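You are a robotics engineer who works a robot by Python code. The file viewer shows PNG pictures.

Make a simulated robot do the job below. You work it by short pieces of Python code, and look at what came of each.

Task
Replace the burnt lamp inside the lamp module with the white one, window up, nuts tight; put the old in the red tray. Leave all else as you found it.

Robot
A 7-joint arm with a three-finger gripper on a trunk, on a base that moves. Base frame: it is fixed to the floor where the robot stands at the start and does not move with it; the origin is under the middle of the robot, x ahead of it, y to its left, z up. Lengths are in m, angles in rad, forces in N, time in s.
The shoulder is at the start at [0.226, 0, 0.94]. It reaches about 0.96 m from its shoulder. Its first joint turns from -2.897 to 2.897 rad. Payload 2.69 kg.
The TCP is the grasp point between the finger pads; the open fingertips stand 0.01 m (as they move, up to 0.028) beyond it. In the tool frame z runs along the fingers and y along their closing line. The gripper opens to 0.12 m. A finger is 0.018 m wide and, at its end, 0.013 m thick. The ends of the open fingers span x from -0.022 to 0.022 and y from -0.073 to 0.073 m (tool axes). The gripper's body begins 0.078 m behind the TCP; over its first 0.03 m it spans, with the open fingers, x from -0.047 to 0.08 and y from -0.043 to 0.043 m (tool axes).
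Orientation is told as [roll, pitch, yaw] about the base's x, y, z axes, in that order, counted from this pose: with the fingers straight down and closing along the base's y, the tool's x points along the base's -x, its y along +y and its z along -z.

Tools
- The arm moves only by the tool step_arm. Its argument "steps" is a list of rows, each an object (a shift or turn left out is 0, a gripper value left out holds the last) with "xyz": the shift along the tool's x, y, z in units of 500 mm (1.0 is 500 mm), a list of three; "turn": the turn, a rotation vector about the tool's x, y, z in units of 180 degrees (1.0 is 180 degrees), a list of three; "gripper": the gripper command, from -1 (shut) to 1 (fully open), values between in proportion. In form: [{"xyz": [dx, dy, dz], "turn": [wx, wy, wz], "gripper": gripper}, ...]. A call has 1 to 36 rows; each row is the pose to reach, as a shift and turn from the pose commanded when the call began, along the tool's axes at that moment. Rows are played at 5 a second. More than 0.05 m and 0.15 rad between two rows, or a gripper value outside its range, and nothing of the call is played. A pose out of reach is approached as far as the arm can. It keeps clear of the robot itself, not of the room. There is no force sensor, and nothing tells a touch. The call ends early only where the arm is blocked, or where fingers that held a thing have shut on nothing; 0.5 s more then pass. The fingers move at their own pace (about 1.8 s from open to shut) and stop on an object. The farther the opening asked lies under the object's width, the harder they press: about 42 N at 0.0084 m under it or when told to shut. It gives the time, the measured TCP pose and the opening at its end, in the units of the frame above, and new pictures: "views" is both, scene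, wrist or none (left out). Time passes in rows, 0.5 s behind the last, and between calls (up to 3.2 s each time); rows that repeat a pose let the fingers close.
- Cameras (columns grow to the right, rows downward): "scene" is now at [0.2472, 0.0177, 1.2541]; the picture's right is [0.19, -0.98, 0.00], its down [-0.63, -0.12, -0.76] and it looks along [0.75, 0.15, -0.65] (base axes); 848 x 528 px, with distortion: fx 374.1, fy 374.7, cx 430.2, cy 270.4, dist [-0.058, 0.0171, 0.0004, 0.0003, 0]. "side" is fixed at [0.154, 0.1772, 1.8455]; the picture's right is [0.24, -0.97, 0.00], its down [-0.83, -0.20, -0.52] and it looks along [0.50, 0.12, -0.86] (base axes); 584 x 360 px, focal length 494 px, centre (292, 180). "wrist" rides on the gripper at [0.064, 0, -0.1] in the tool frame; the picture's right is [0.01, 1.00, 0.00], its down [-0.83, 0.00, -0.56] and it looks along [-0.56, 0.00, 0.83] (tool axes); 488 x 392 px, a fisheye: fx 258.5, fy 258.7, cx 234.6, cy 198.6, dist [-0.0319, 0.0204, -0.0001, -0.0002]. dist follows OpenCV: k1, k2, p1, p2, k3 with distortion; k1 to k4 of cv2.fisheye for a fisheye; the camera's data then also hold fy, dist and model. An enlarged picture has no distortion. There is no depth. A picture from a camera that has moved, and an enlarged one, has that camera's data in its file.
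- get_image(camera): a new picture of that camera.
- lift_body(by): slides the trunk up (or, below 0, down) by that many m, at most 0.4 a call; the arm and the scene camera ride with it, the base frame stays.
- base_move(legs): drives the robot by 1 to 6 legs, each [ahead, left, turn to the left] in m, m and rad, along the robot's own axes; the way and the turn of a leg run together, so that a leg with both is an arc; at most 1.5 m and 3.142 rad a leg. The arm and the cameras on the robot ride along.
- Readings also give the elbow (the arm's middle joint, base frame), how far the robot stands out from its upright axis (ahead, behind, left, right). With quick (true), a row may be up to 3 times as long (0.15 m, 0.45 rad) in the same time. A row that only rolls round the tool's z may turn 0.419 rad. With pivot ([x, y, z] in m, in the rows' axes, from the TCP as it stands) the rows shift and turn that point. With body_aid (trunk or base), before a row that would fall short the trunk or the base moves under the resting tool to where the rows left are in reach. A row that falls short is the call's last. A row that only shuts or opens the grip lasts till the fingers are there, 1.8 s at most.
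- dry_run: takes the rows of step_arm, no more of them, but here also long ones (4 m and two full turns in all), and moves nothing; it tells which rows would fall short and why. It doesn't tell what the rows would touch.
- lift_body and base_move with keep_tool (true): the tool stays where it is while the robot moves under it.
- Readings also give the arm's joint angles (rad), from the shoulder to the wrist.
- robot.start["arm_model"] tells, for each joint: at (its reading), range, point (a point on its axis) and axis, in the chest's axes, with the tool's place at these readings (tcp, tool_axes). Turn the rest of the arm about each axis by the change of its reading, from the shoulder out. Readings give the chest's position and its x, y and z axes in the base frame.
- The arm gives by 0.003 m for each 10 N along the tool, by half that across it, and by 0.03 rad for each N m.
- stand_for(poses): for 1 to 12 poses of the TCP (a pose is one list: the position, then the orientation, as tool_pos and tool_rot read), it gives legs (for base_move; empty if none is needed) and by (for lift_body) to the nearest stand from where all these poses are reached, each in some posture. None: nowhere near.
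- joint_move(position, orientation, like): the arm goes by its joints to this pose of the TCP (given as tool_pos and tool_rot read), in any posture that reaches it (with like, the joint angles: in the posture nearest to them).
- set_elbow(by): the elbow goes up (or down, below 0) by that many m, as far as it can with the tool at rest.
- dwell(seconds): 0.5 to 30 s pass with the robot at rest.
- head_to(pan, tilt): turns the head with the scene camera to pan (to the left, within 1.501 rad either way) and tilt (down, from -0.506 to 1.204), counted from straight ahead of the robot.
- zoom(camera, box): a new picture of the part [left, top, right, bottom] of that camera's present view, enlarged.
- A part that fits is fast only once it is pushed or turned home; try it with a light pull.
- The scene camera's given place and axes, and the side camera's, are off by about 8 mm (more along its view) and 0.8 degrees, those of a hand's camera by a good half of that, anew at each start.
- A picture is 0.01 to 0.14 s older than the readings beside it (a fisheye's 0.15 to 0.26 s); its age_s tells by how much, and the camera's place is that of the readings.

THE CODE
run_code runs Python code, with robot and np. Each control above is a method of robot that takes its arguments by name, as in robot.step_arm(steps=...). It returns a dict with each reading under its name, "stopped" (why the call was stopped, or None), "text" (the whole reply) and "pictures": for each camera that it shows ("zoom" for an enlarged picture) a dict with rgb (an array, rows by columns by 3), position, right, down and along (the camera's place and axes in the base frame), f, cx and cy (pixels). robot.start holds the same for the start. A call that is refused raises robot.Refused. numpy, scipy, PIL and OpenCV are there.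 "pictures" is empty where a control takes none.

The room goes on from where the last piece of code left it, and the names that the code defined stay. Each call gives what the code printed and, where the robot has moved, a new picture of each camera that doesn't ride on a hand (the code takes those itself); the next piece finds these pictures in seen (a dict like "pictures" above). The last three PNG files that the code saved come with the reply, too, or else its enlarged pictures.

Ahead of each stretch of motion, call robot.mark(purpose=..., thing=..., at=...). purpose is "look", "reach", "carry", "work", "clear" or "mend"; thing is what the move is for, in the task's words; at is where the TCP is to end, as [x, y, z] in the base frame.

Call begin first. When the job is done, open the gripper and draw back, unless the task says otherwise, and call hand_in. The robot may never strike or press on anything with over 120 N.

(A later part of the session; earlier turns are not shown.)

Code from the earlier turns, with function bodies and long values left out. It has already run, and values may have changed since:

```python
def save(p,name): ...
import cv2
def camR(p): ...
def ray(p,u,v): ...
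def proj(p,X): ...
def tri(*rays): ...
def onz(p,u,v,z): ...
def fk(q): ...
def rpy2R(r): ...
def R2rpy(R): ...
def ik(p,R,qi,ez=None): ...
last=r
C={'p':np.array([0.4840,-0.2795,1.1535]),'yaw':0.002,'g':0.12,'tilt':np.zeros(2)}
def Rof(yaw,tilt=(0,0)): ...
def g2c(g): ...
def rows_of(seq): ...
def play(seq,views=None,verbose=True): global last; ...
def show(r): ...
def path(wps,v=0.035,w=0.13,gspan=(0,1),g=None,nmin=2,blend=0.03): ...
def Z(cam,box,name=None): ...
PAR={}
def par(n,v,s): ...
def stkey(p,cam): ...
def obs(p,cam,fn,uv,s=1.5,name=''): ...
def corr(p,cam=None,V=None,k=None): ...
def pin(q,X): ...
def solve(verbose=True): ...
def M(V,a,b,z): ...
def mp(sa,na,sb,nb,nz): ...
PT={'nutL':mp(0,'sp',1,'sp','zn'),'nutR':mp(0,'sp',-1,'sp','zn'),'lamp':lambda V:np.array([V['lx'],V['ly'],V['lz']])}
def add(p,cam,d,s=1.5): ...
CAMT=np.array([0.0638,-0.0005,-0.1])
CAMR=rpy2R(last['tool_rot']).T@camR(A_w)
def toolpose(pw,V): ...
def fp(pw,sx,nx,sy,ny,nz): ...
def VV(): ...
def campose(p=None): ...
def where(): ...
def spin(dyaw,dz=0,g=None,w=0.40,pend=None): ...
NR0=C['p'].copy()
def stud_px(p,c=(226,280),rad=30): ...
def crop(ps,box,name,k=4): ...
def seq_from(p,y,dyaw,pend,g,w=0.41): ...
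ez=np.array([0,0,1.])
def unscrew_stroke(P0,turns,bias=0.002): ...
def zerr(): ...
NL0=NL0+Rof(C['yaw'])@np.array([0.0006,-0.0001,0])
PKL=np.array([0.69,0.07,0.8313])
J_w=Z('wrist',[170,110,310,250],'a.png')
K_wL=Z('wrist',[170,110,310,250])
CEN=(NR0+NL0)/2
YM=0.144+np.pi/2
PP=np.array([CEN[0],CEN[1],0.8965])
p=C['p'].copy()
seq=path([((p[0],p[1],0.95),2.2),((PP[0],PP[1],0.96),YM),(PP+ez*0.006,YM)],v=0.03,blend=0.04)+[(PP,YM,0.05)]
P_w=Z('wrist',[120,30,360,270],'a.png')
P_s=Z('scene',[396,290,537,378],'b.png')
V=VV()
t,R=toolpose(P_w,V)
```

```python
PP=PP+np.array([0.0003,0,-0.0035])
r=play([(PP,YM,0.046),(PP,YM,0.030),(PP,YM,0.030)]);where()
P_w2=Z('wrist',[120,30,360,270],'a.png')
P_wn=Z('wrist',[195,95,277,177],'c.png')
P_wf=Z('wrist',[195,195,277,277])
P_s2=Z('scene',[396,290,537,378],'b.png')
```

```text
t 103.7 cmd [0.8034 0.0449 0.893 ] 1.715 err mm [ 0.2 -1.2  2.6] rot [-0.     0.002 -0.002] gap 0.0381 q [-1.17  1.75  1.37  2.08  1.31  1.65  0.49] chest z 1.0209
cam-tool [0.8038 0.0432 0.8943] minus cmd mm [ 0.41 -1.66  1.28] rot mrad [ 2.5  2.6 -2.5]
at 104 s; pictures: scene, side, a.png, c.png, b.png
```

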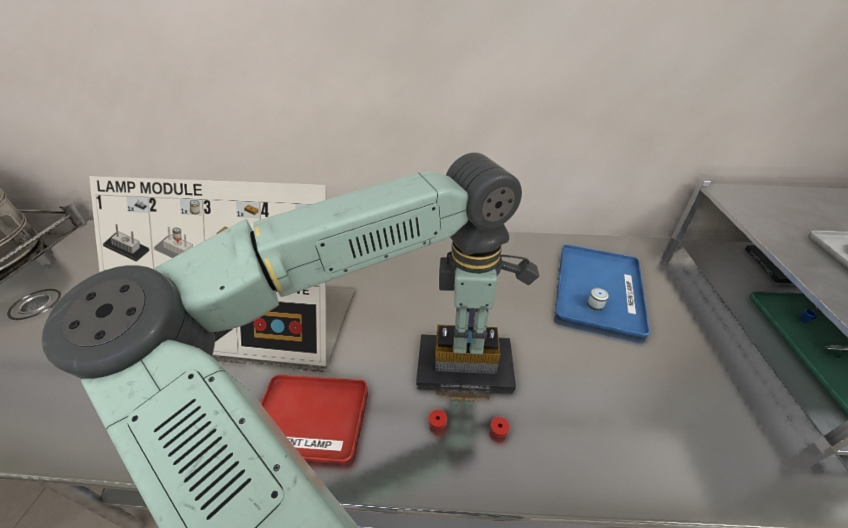

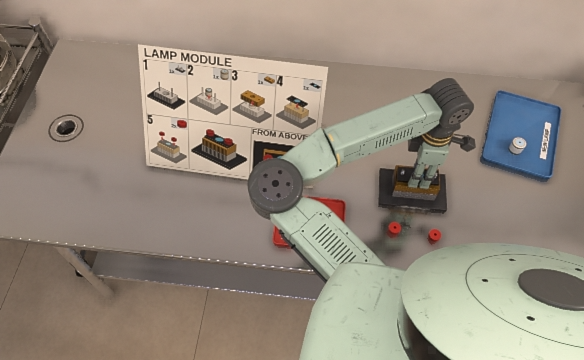

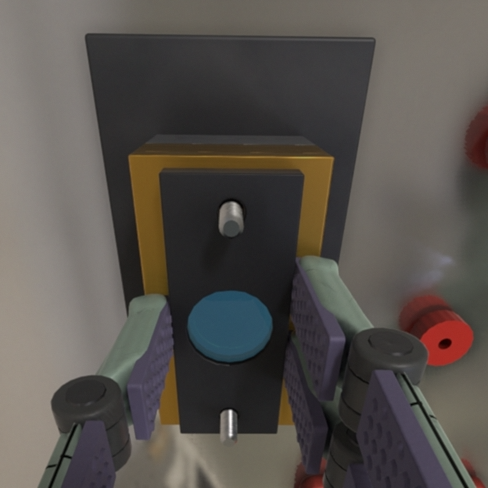

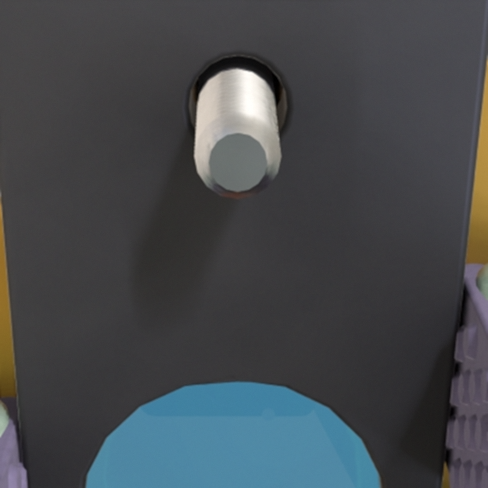

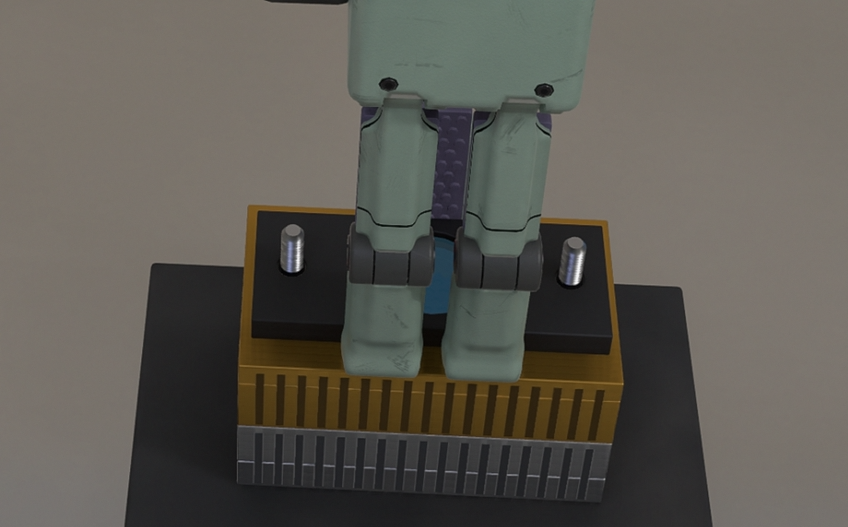

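```python
PKP=np.array([0.725,-0.145,0.828])
robot.mark(purpose='carry',thing='window plate',at=PKP.tolist())
def vert(p,dzs,yaw=None,g=None): return [(np.array(p)+ez*d,C['yaw'] if yaw is None else yaw,C['g'] if g is None else g) for d in dzs]
def path_from(s,*a,**k):
    sv=dict(C);C['p'],C['yaw'],C['g']=np.array(s[0]),s[1],s[2]
    try:return path(*a,**k)
    finally:C.update(sv)
seq=vert(PP,[0.003,0.009,0.017])
seq+=path_from(seq[-1],[(PP+ez*0.055,YM),((PKP[0],PKP[1],0.935),YM),(PKP+ez*0.012,YM)],v=0.028,blend=0.03)
seq+=vert(PKP,[0.005,0])
r=play(seq);where()
Q_w=Z('wrist',[120,30,360,270],'a.png')
def Zat(cam,X,w=141,name=None):
    pic=robot.get_image(camera=cam)['pictures'][cam];pic['cam']=cam
    u,v=proj(corr(pic),X)[0];H,W=pic['rgb'].shape[:2];h=w*H/W if cam!='wrist' else w
    l=np.clip(u-w/2,0,W-w);t=np.clip(v-h/2,0,H-h)
    return Z(cam,[l,t,l+w,t+h],name)
Q_s=Zat('scene',PKP-ez*0.02,name='b.png')
Q_s2=Z('scene',[396,300,537,388],'c.png')
```

```text
t 107.7 cmd [ 0.725 -0.145  0.828] 1.715 err mm [-1.1 -0.9  1.5] rot [-0.001  0.004 -0.002] gap 0.0381 q [-0.74  1.77  1.53  2.29  1.39  1.47 -0.11] chest z 1.0212
cam-tool [ 0.7243 -0.1467  0.8285] minus cmd mm [-0.66 -1.74  0.55] rot mrad [ 1.7  4.4 -2.1]
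at 108 s; pictures: scene, side, a.png, b.png, c.png
```

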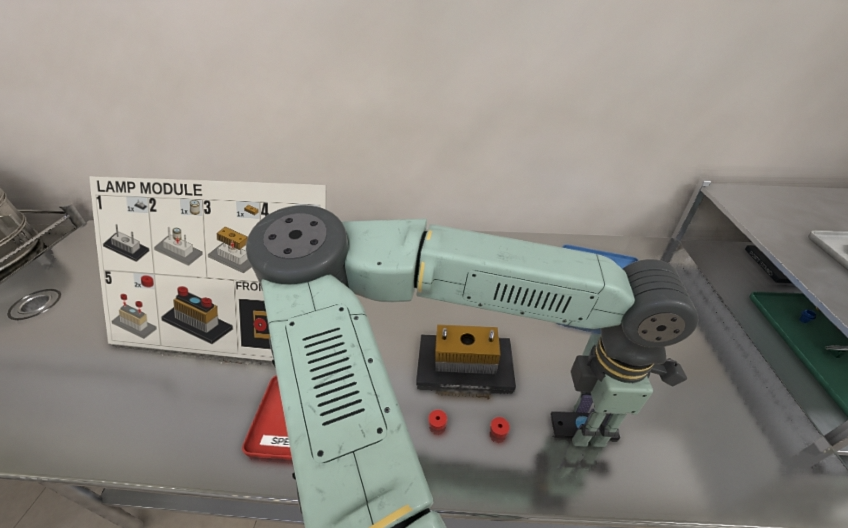

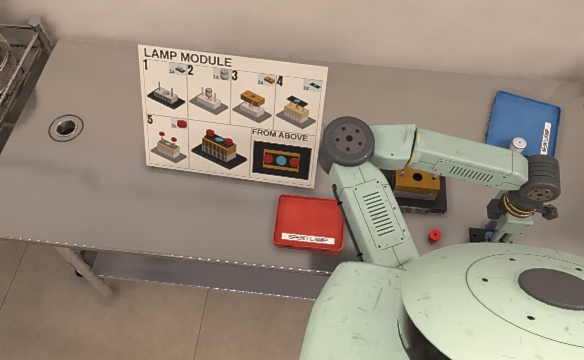

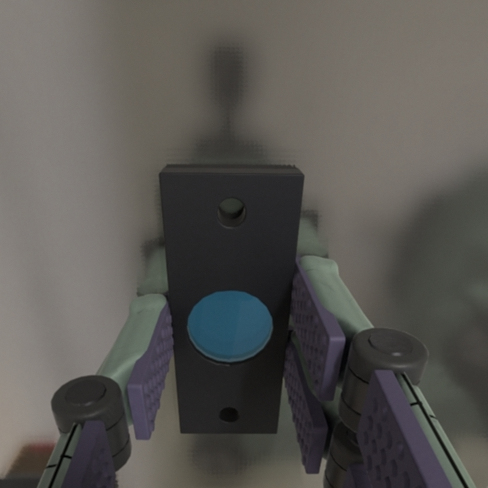

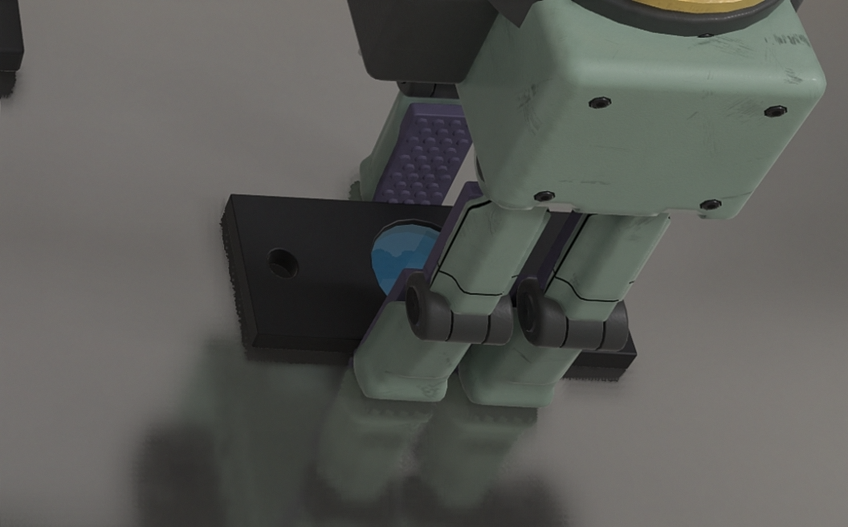

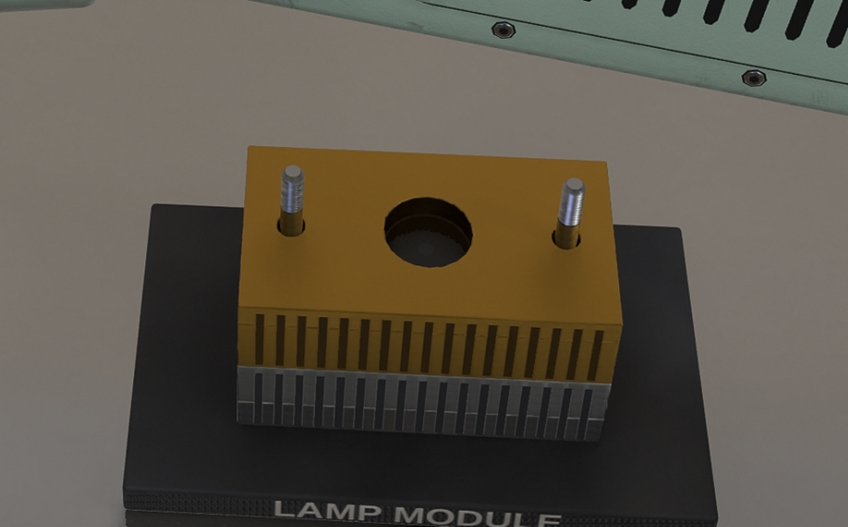

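```python
PKP[2]-=0.0004
robot.mark(purpose='clear',thing='window plate',at=(PKP+ez*0.04).tolist())
r=play([(PKP,YM,0.030),(PKP,YM,0.052)])
Q_w2=Z('wrist',[120,30,360,270],'c.png')
PB=np.array([PP[0],PP[1],0.876])
robot.mark(purpose='reach',thing='brass block',at=PB.tolist())
seq=path([((PKP[0],PKP[1],0.94),YM),((PB[0],PB[1],0.955),YM),(PB+ez*0.006,YM)],v=0.034,blend=0.04,g=0.072)+[(PB,YM,0.072)]
r=play(seq);where()
R_w=Z('wrist',[120,30,360,270],'a.png')
R_s=Z('scene',[396,300,537,388],'b.png')
```

```text
t 108.4 cmd [ 0.725  -0.145   0.8276] 1.715 err mm [-0.5 -1.1 -0.4] rot [-0.001  0.004 -0.002] gap 0.052 q [-0.74  1.77  1.53  2.28  1.39  1.47 -0.11] chest z 1.0212
t 111.6 cmd [0.8034 0.0449 0.876 ] 1.715 err mm [-0.8  0.1 -0.7] rot [-0.001  0.004 -0.002] gap 0.0722 q [-1.17  1.73  1.41  2.1   1.35  1.63  0.49] chest z 1.0213
cam-tool [0.8022 0.0431 0.8766] minus cmd mm [-1.18 -1.79  0.61] rot mrad [ 1.1  4.5 -2.3]
at 112 s; pictures: scene, side, c.png, a.png, b.png
```

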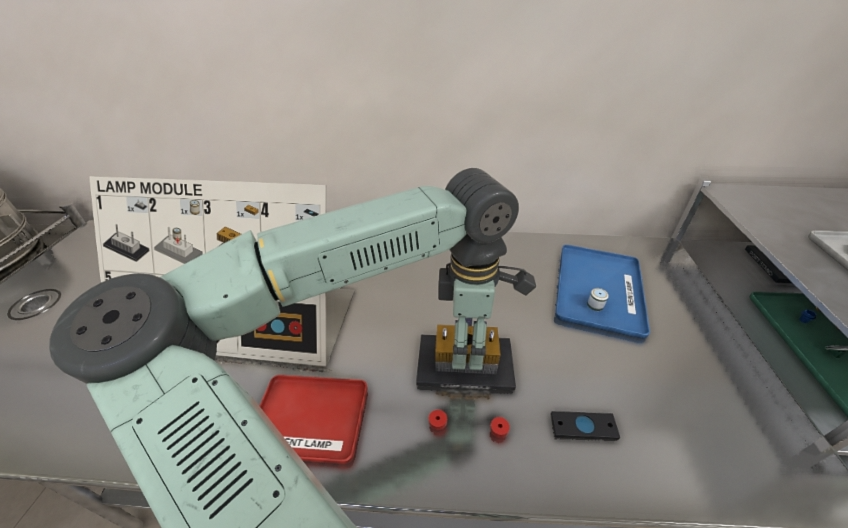

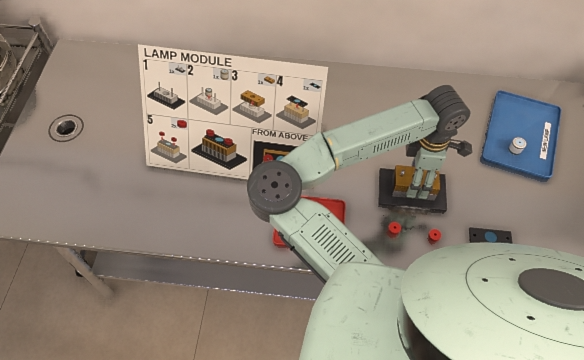

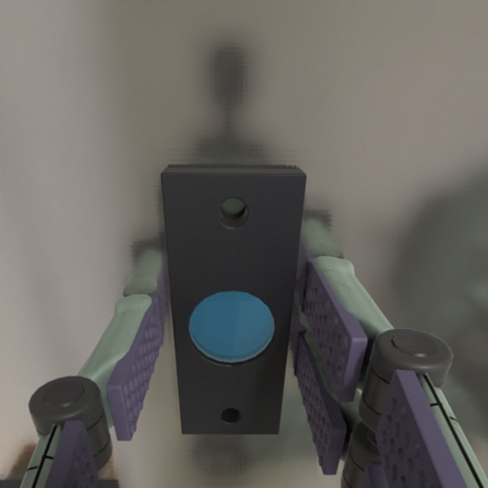

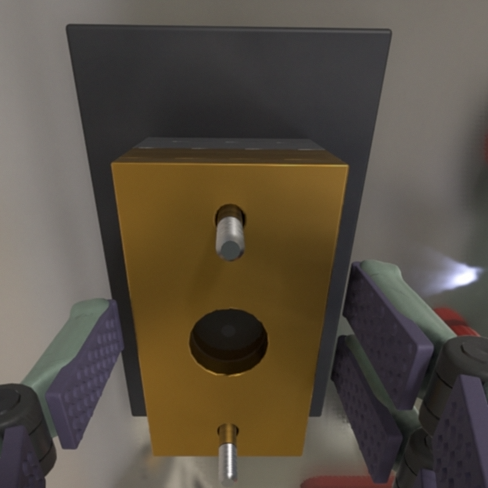

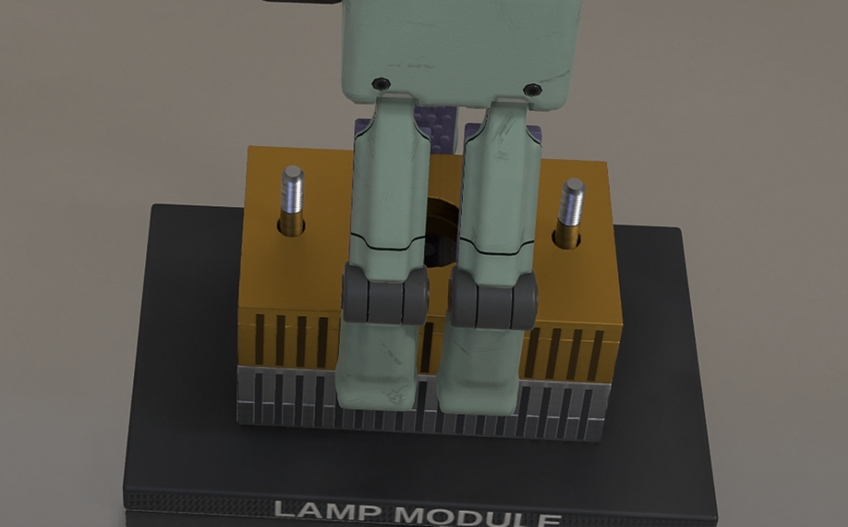

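```python
r=play([(PB,YM,0.044),(PB,YM,0.044)]);where()
R_w2=Z('wrist',[120,30,360,270],'c.png');R_wn=Z('wrist',[195,105,277,187]);R_s2=Z('scene',[396,300,537,388])
assert 0.052<last['finger_gap']<0.058
PKB=np.array([0.84,-0.135,PB[2]-0.039])
robot.mark(purpose='carry',thing='brass block',at=PKB.tolist())
r=play(vert(PB,[0.002,0.006,0.012,0.02,0.029,0.038,0.047,0.054,0.058]));where()
R_w3=Z('wrist',[120,30,360,270],'a.png')
R_s3=Z('scene',[396,280,537,368],'b.png')
```

```text
t 112.8 cmd [0.8034 0.0449 0.876 ] 1.715 err mm [-0.7  0.  -0.6] rot [-0.001  0.004 -0.002] gap 0.0563 q [-1.17  1.73  1.41  2.1   1.35  1.63  0.49] chest z 1.0212
cam-tool [0.8024 0.0431 0.8767] minus cmd mm [-1.05 -1.8   0.7 ] rot mrad [ 1.   4.  -2.1]
t 114.9 cmd [0.8034 0.0449 0.934 ] 1.715 err mm [-0.   0.1 -0.9] rot [-0.001  0.004 -0.002] gap 0.0563 q [-1.17  1.8   1.3   2.04  1.24  1.7   0.5 ] chest z 1.0212
cam-tool [0.8038 0.044  0.9342] minus cmd mm [ 0.41 -0.92  0.16] rot mrad [ 1.9  3.7 -2.7]
at 115 s; pictures: scene, side, c.png, a.png, b.png
```

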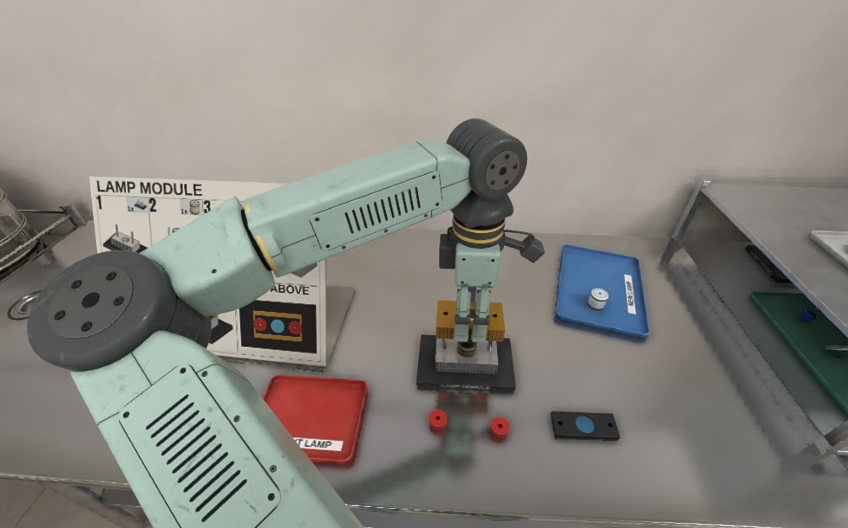

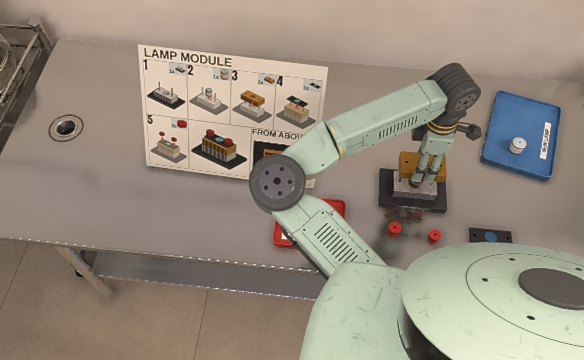

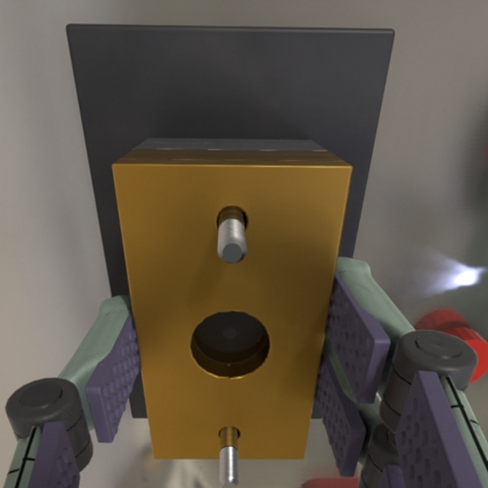

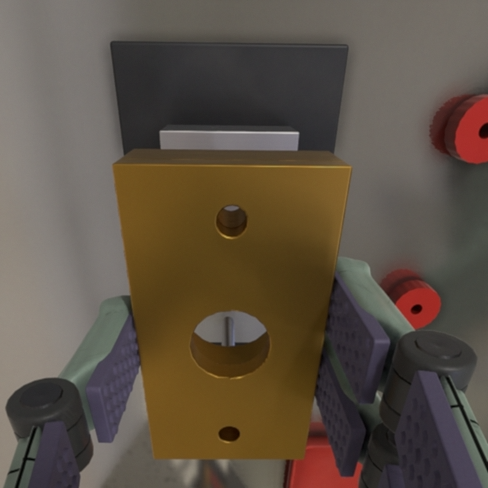

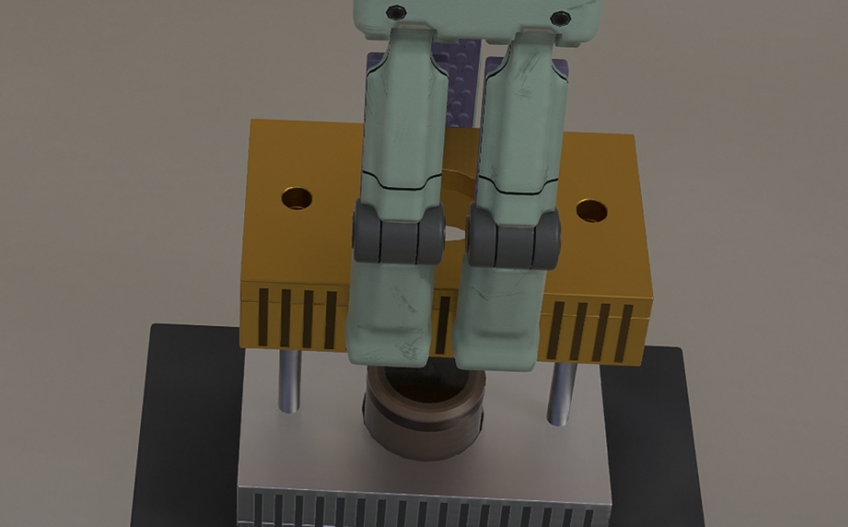

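```python
R_w3n=Z('wrist',[180,50,290,160]);R_w3f=Z('wrist',[195,160,277,242]);R_d3=Z('side',[365,140,465,210]);R_s3b=Z('scene',[396,300,537,388])
PKB[2]=0.8368
p=C['p'].copy()
seq=path([(p+ez*0.012,YM),((PKB[0],PKB[1],0.946),YM),(PKB+ez*0.012,YM)],v=0.028,blend=0.025)+vert(PKB,[0.005,0.001,0])
r=play(seq);where()
S_w=Z('wrist',[120,30,360,270],'a.png')
S_s=Zat('scene',PKB-ez*0.02,name='b.png')
S_s2=Z('scene',[396,300,537,388],'c.png')
```

```text
t 118.2 cmd [ 0.84   -0.135   0.8368] 1.715 err mm [-1.5 -0.4 -0.1] rot [-0.001  0.004 -0.002] gap 0.0563 q [-0.67  1.77  1.57  1.93  1.38  1.5   0.18] chest z 1.0212
cam-tool [ 0.839  -0.1373  0.8366] minus cmd mm [-0.96 -2.32 -0.23] rot mrad [ 2.1  4.4 -0.6]
at 118 s; pictures: scene, side, a.png, b.png, c.png
```

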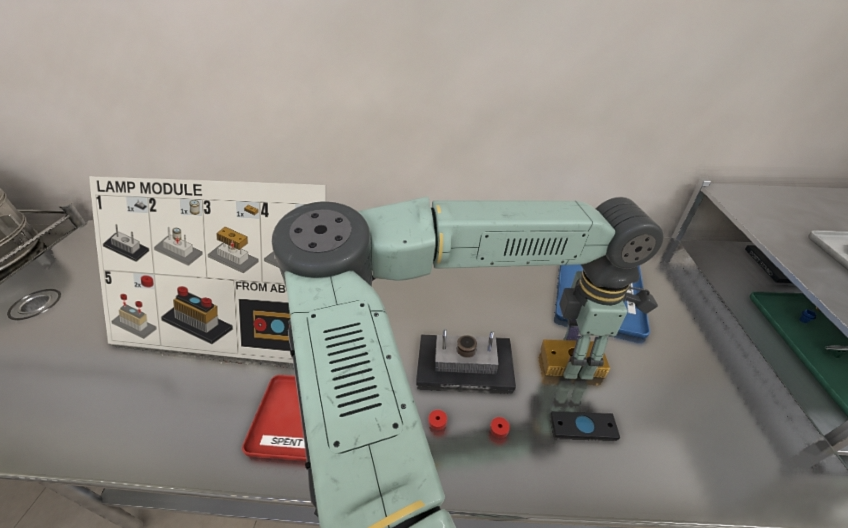

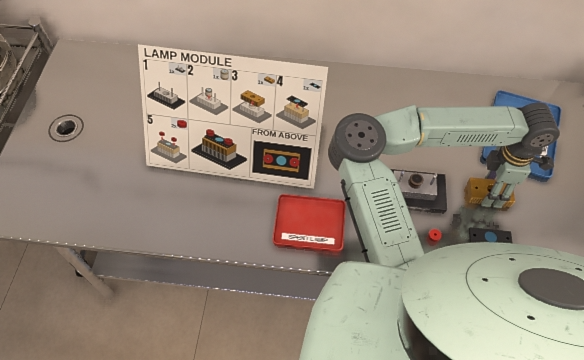

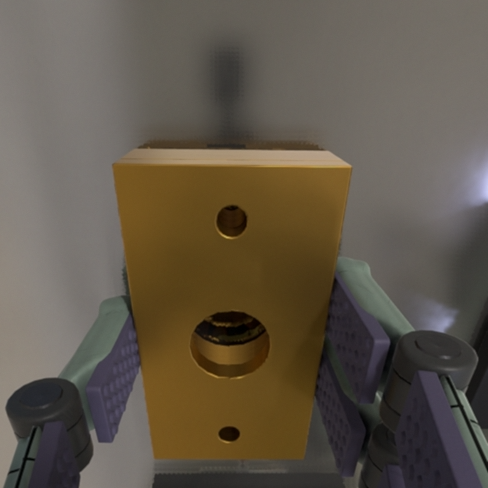

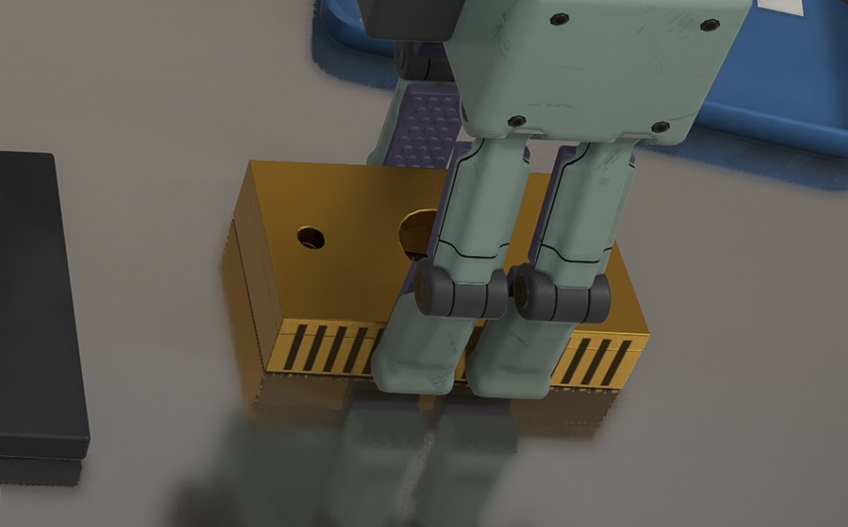

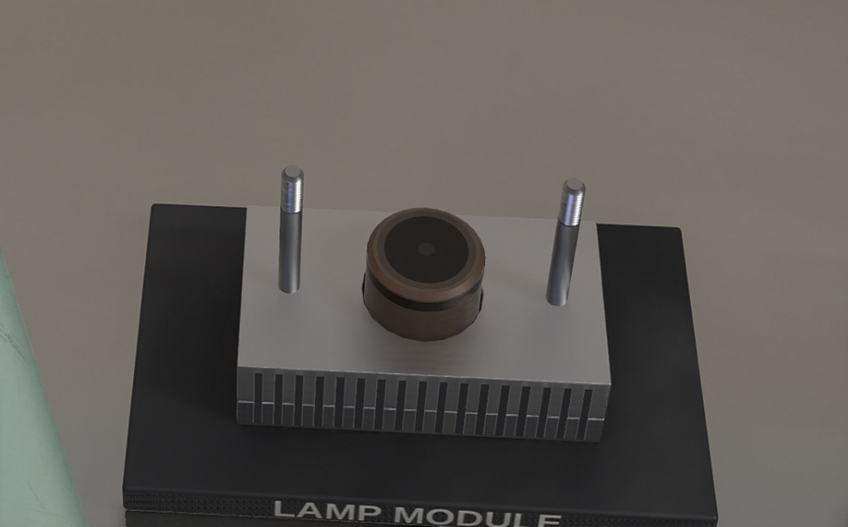

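```python
add(S_s2,'scene',{'studL':(293,171.5),'studR':(575,184.5),'silvFL':(238,366),'silvFR':(611,384),'silvBL':(247,207),'silvBR':(597,221),'baseBL':(152,204),'baseBR':(681,228),'silvbFL':(237,424),'silvbFR':(602,442)},1.5)
par('zol',0.857,0.01);PT['old']=mp(0,'sp',0,'sp','zol');add(S_s2,'scene',{'old':(426,249)},1.5)
solve(False);V=VV();print({k:round(V[k],4) for k in ('zol','zs','zst','lx','ly','lz','mx','my')})
q=corr(S_s2);print('dia',np.linalg.norm(onz(q,366,257,V['zol']-0.003)-onz(q,485,261,V['zol']-0.003)),'seat',np.linalg.norm(onz(q,361.5,290,V['zs'])-onz(q,483,295,V['zs'])))
sc=robot.get_image(camera='scene')['pictures']['scene'];sc['cam']='scene';qs=corr(sc)
for uv in [(243,453),(354,459),(368,380),(273,375)]:print('red',onz(qs,*uv,0.815))
robot.mark(purpose='clear',thing='brass block',at=(PKB+ez*0.05).tolist())
r=play([(PKB,YM,0.07)])
S_w2=Z('wrist',[120,30,360,270],'c.png')
PL=np.array([PP[0],PP[1],0.870])
robot.mark(purpose='reach',thing='burnt lamp',at=PL.tolist())
seq=path([((PKB[0],PKB[1],0.945),YM),((PL[0],PL[1],0.955),YM),(PL+ez*0.006,YM)],v=0.032,blend=0.03,g=0.048,gspan=(0.4,1))+[(PL,YM,0.048)]
r=play(seq);where()
T_w=Z('wrist',[120,30,360,270],'a.png')
T_s=Z('scene',[396,300,537,388],'b.png')
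```

```text
rms 0.5911325740979105
  big side silvbFR [-3.8  0.9]
{'zol': np.float64(0.8578), 'zs': np.float64(0.8392), 'zst': np.float64(0.8874), 'lx': np.float64(0.9848), 'ly': np.float64(-0.1934), 'lz': np.float64(0.8392), 'mx': np.float64(0.8036), 'my': np.float64(0.0439)}
dia 0.032487124714746234 seat 0.03374384191626374
red [0.5798 0.3272 0.815 ]
red [0.6054 0.1718 0.815 ]
red [0.7295 0.193  0.815 ]
red [0.7059 0.35   0.815 ]
t 119.0 cmd [ 0.84   -0.135   0.8368] 1.715 err mm [-1.5 -0.6  0.7] rot [-0.001  0.004 -0.002] gap 0.0705 q [-0.68  1.77  1.57  1.93  1.38  1.5   0.18] chest z 1.0213
t 122.2 cmd [0.8034 0.0449 0.87  ] 1.715 err mm [-0.3 -1.1  1.3] rot [-0.     0.002 -0.002] gap 0.0478 q [-1.18  1.74  1.43  2.1   1.35  1.61  0.49] chest z 1.0212
cam-tool [0.8017 0.0424 0.8701] minus cmd mm [-1.78 -2.5   0.09] rot mrad [ 1.   3.  -3.2]
at 122 s; pictures: scene, side, c.png, a.png, b.png
```

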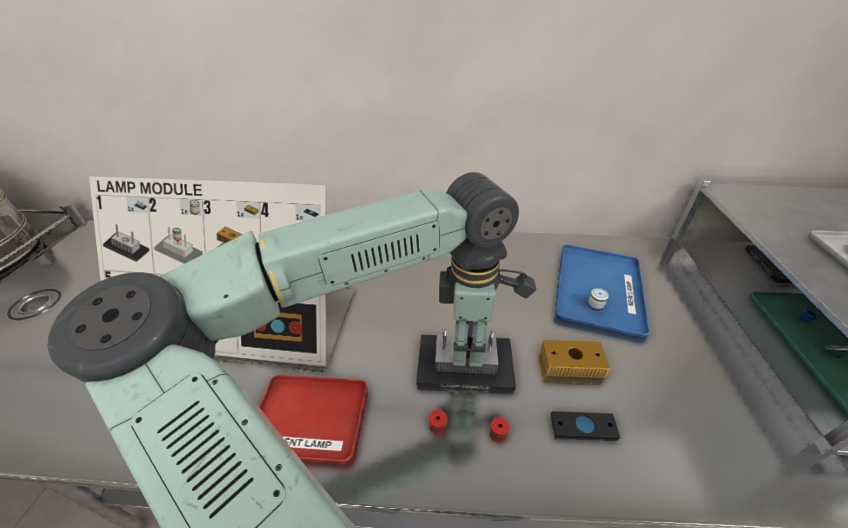

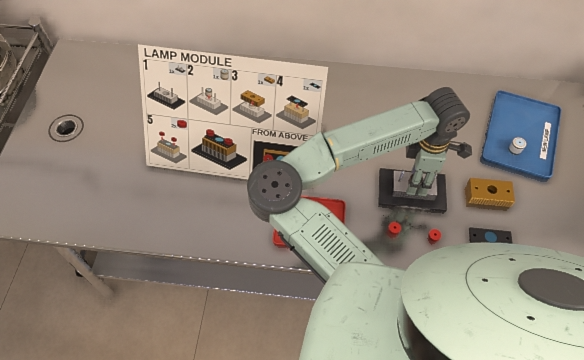

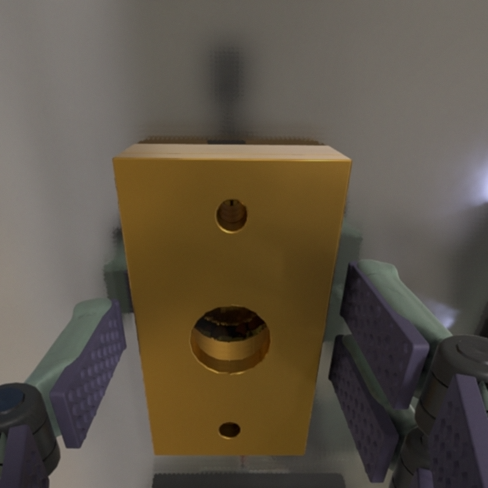

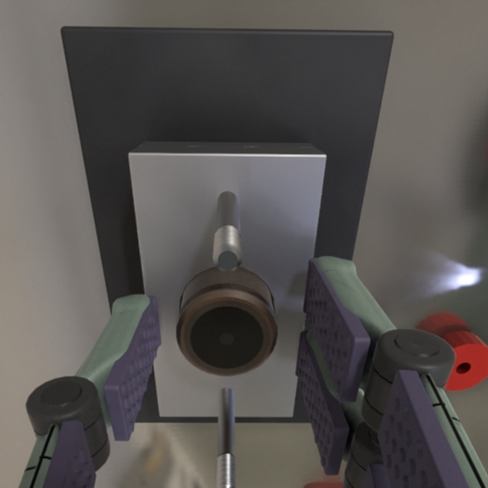

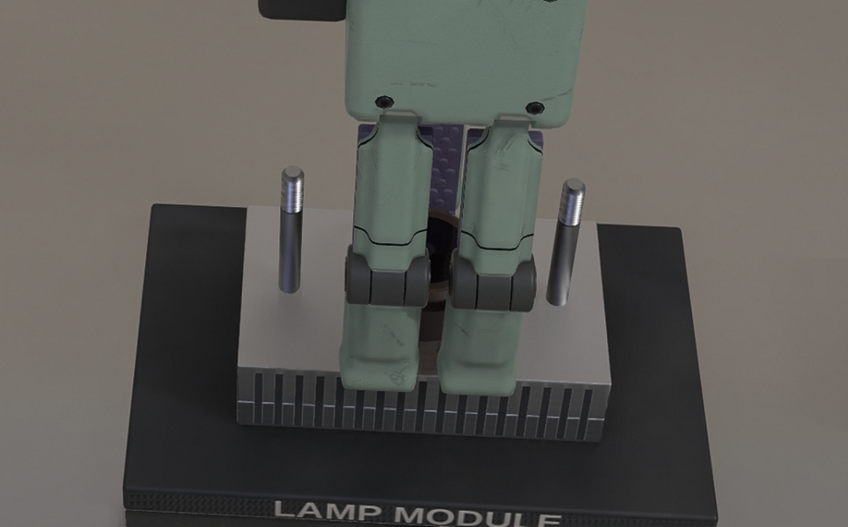

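```python
def tcam(p):
    """camera of a wrist picture in the tool frame, calibrated"""
    V=VV();q=dict(p);R=CAMR
    q['position']=CAMT+R@np.array([V[f'wrist_t{i}'] for i in range(3)])
    R=R@cv2.Rodrigues(np.array([V[f'wrist_r{i}'] for i in range(3)]))[0]
    q['right'],q['down'],q['along']=R.T;return q
X=onz(tcam(T_w),226.5,339,0.870-V['zol']);print(X)
PL=PL+Rof(YM)@np.array([X[0],X[1],0])*0.6
r=play([(PL,YM,0.040),(PL,YM,0.025),(PL,YM,0.025)]);where()
T_w2=Z('wrist',[120,30,360,270],'c.png');T_w2z=Z('wrist',[170,110,310,250])
assert 0.029<last['finger_gap']<0.035
RED=np.array([0.675,0.255,0.852])
robot.mark(purpose='carry',thing='burnt lamp',at=RED.tolist())
r=play(vert(PL,[0.002,0.007,0.014,0.021,0.026]));where()
T_w3=Z('wrist',[120,30,360,270],'a.png');T_w3z=Z('wrist',[170,110,310,250])
T_s3=Z('scene',[396,300,537,388],'b.png');T_d3=Z('side',[365,140,465,210])
```

```text
[ 0.0015 -0.0013  0.0122]
t 123.4 cmd [0.8044 0.0441 0.87  ] 1.715 err mm [-1.2  0.6  1.5] rot [-0.001  0.004 -0.002] gap 0.0309 q [-1.17  1.74  1.43  2.1   1.35  1.61  0.49] chest z 1.0212
cam-tool [0.8039 0.0431 0.8711] minus cmd mm [-0.48 -1.05  1.08] rot mrad [ 0.7  3.6 -3. ]
t 124.8 cmd [0.8044 0.0441 0.896 ] 1.715 err mm [ 0.3 -0.5  0.4] rot [-0.001  0.004 -0.002] gap 0.0309 q [-1.17  1.77  1.38  2.08  1.3   1.64  0.5 ] chest z 1.0212
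cam-tool [0.8048 0.044  0.8972] minus cmd mm [ 0.41 -0.08  1.22] rot mrad [ 1.3  4.3 -4.1]
at 125 s; pictures: scene, side, c.png, a.png, b.png
```

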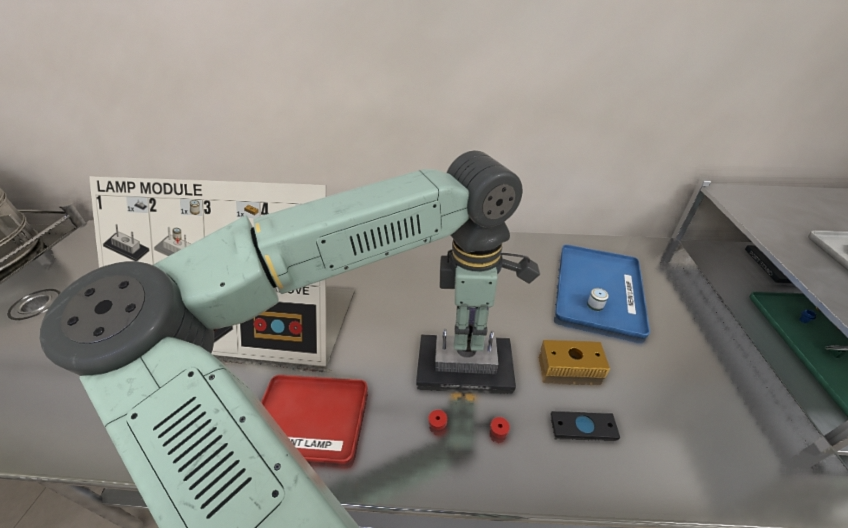

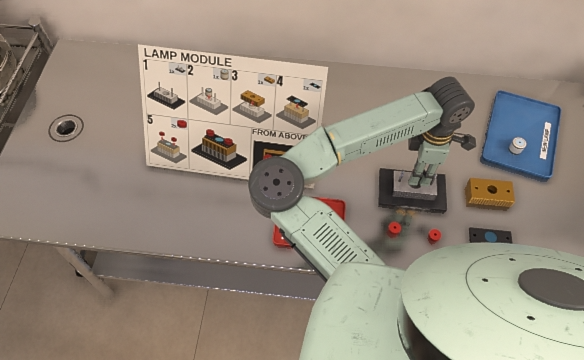

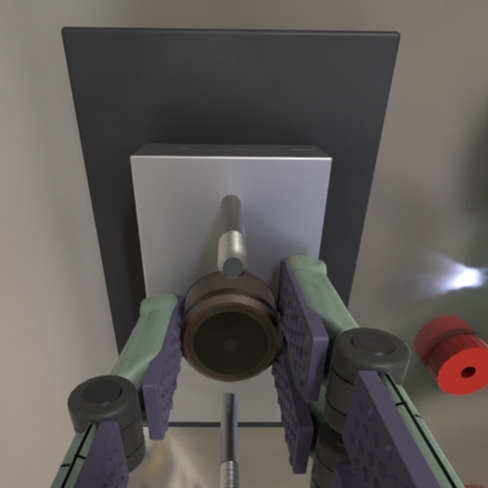

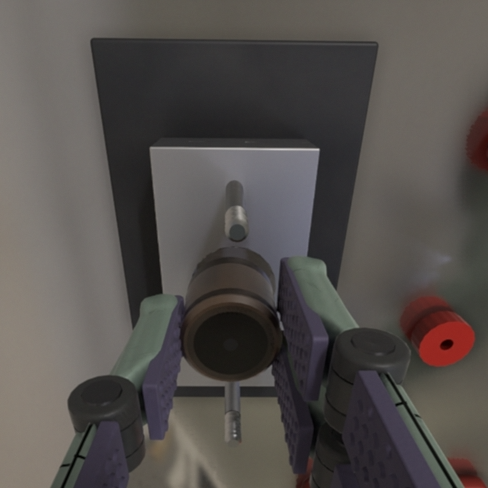

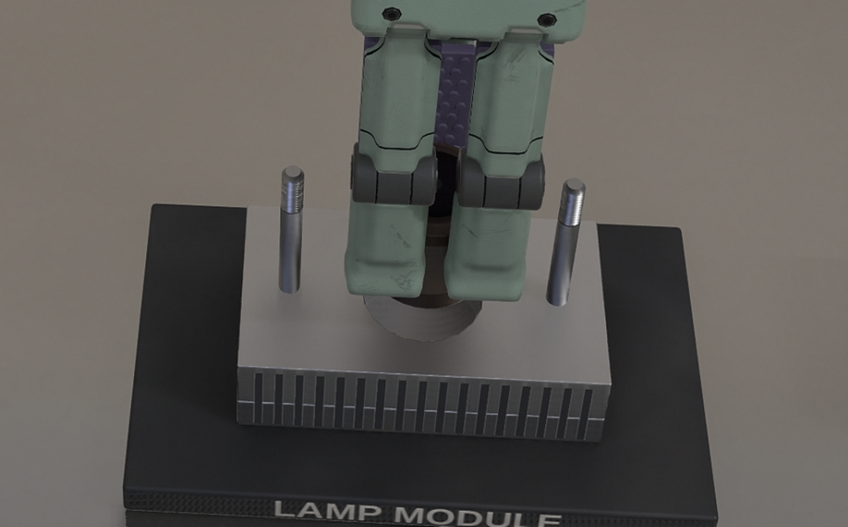

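```python
q=tcam(T_w3);X=onz(q,230.5,344,0.0125);print(X)
for z in (0.0125,0.044,0.046,0.048,0.05):print(z,proj(q,[X[0]+0.01625,X[1],z]))
RED=np.array([0.672,0.258,0.8512])
p=C['p'].copy()
seq=path([((p[0],p[1],0.975),YM),((RED[0],RED[1],0.955),YM),(RED+ez*0.012,YM)],v=0.034,blend=0.035)+vert(RED,[0.005,0.001,0])
print(robot.dry_run(steps=rows_of(seq))['text'])
r=play(seq);where()
U_w=Z('wrist',[120,30,360,270],'a.png')
U_d=Zat('side',RED-ez*0.04,w=100,name='b.png')
U_wz=Z('wrist',[170,110,310,250],'c.png')
```

```text
[-0.0005 -0.0001  0.0125]
0.0125 [[230.9972 296.295 ]]
0.044 [[230.6646 257.3251]]
0.046 [[230.6475 255.3322]]
0.048 [[230.6309 253.385 ]]
0.05 [[230.6147 251.482 ]]
every row is in reach
t 128.4 cmd [0.672  0.258  0.8512] 1.715 err mm [-0.3  0.7 -0.1] rot [-0.     0.002 -0.002] gap 0.0309 q [-1.87  1.69  1.44  2.22  1.4   1.6   1.07] chest z 1.0212
cam-tool [0.6727 0.2578 0.8501] minus cmd mm [ 0.74 -0.23 -1.13] rot mrad [ 0.4  3.4 -5.3]
at 128 s; pictures: scene, side, a.png, b.png, c.png
```

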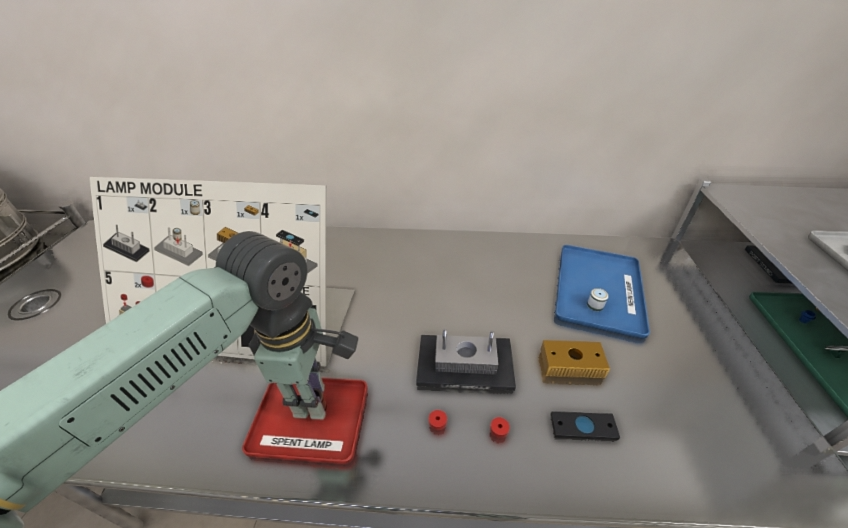

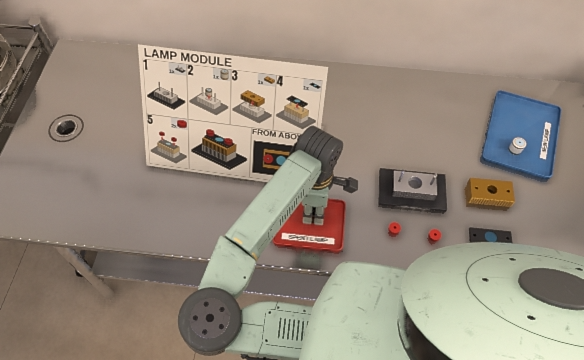

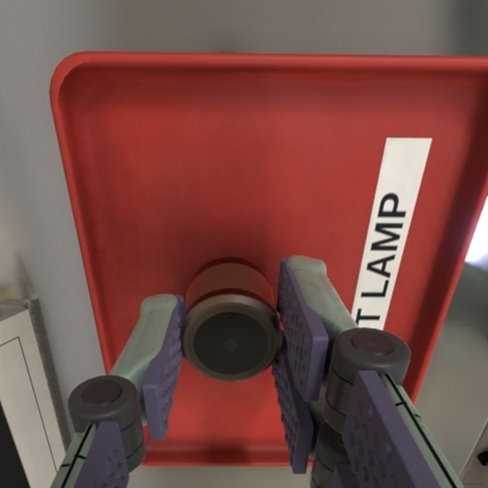

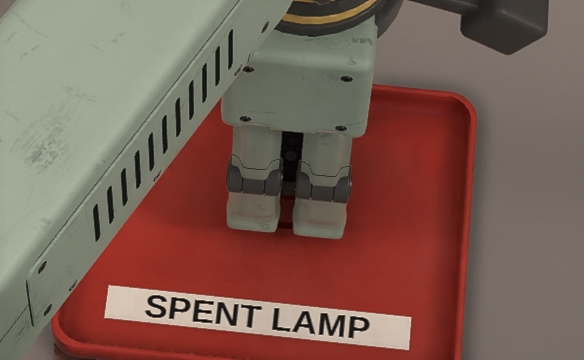

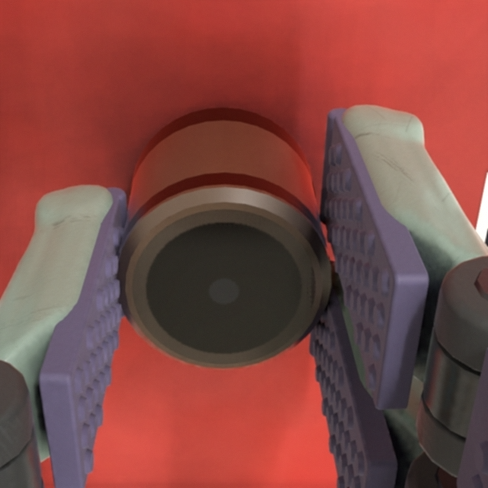

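```python
for a,b in [((386,137),(411,316)),((432,138.5),(410,350))]:print(tri(ray(corr(U_w),*a),ray(corr(U_d),*b)))
print(toolpose(U_w,{})[0])
U_s=Z('scene',[396,300,537,388],'a.png')
U_s2=Z('scene',[530,255,671,343],'b.png')
U_d2=Z('side',[365,150,465,220],'c.png')
```

```text
(array([0.632 , 0.1992, 0.8003]), [0.0007, 0.0007])
(array([0.6175, 0.197 , 0.8004]), [0.0002, 0.0002])
[0.6727 0.2578 0.8501]
at 128 s; pictures: a.png, b.png, c.png
```

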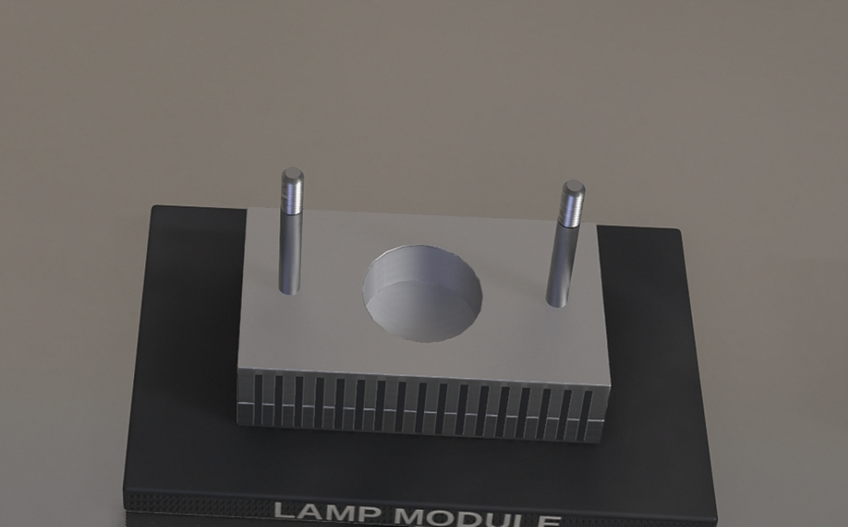

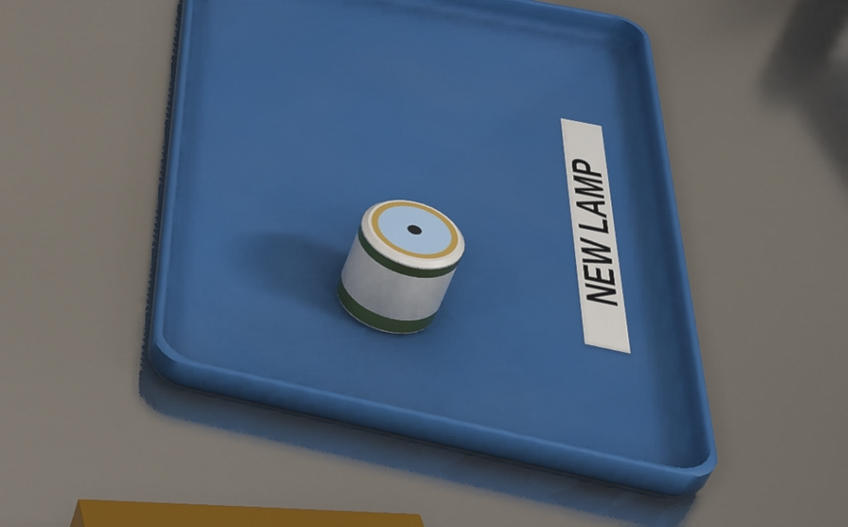

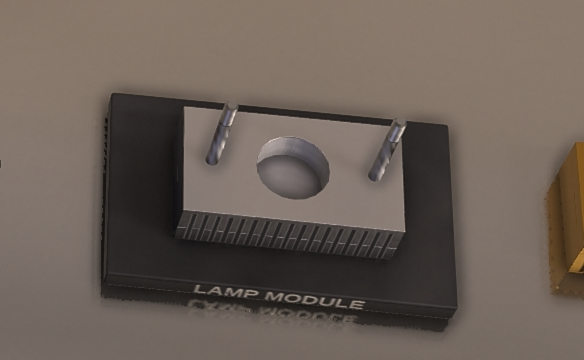

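```python
add(U_s2,'scene',{'lamp':(414.5,229.5)},1.5)
add(U_s,'scene',{'studL':(293,172.5),'studR':(574.5,185.5),'silvFL':(238,367),'silvFR':(611,385),'silvBL':(247,208),'silvBR':(597,222),'baseBL':(152,205),'baseBR':(681,229)},1.5)
solve(False);V=VV();print(PT['lamp'](V))
RED[2]-=0.0012
robot.mark(purpose='clear',thing='burnt lamp',at=(RED+ez*0.05).tolist())
r=play([(RED,YM,0.025),(RED,YM,0.052)])
U_wz2=Z('wrist',[170,110,310,250],'c.png')
PN=PT['lamp'](V)+np.array([0.001,0.0012,0.0122])
robot.mark(purpose='reach',thing='white lamp',at=PN.tolist())
seq=path([((RED[0],RED[1],0.965),YM),((PN[0],PN[1],0.955),YM),(PN+ez*0.008,YM)],v=0.04,blend=0.05)+[(PN,YM,0.052)]
print(robot.dry_run(steps=rows_of(seq))['text'])
r=play(seq);where()
N_w=Z('wrist',[170,110,310,250],'a.png')
N_s=Zat('scene',PN-ez*0.02,name='b.png');N_d=Zat('side',PN-ez*0.02,w=100)
```

```text
rms 0.5815784251089664
  big side silvbFR [-3.9  1.1]
[ 0.9854 -0.1934  0.8391]
t 129.3 cmd [0.672 0.258 0.85 ] 1.715 err mm [-0.5  0.7  0.6] rot [-0.     0.002 -0.002] gap 0.0523 q [-1.87  1.69  1.44  2.22  1.4   1.6   1.07] chest z 1.0212
every row is in reach
t 133.9 cmd [ 0.9864 -0.1922  0.8513] 1.715 err mm [-1.5 -0.5  0. ] rot [-0.     0.002 -0.002] gap 0.0521 q [-0.31  1.76  1.65  1.25  1.36  1.56  0.5 ] chest z 1.0206
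cam-tool [ 0.9849 -0.1934  0.8513] minus cmd mm [-1.5  -1.21  0.08] rot mrad [ 0.1  2.8 -3.1]
at 134 s; pictures: scene, side, c.png, a.png, b.png
```

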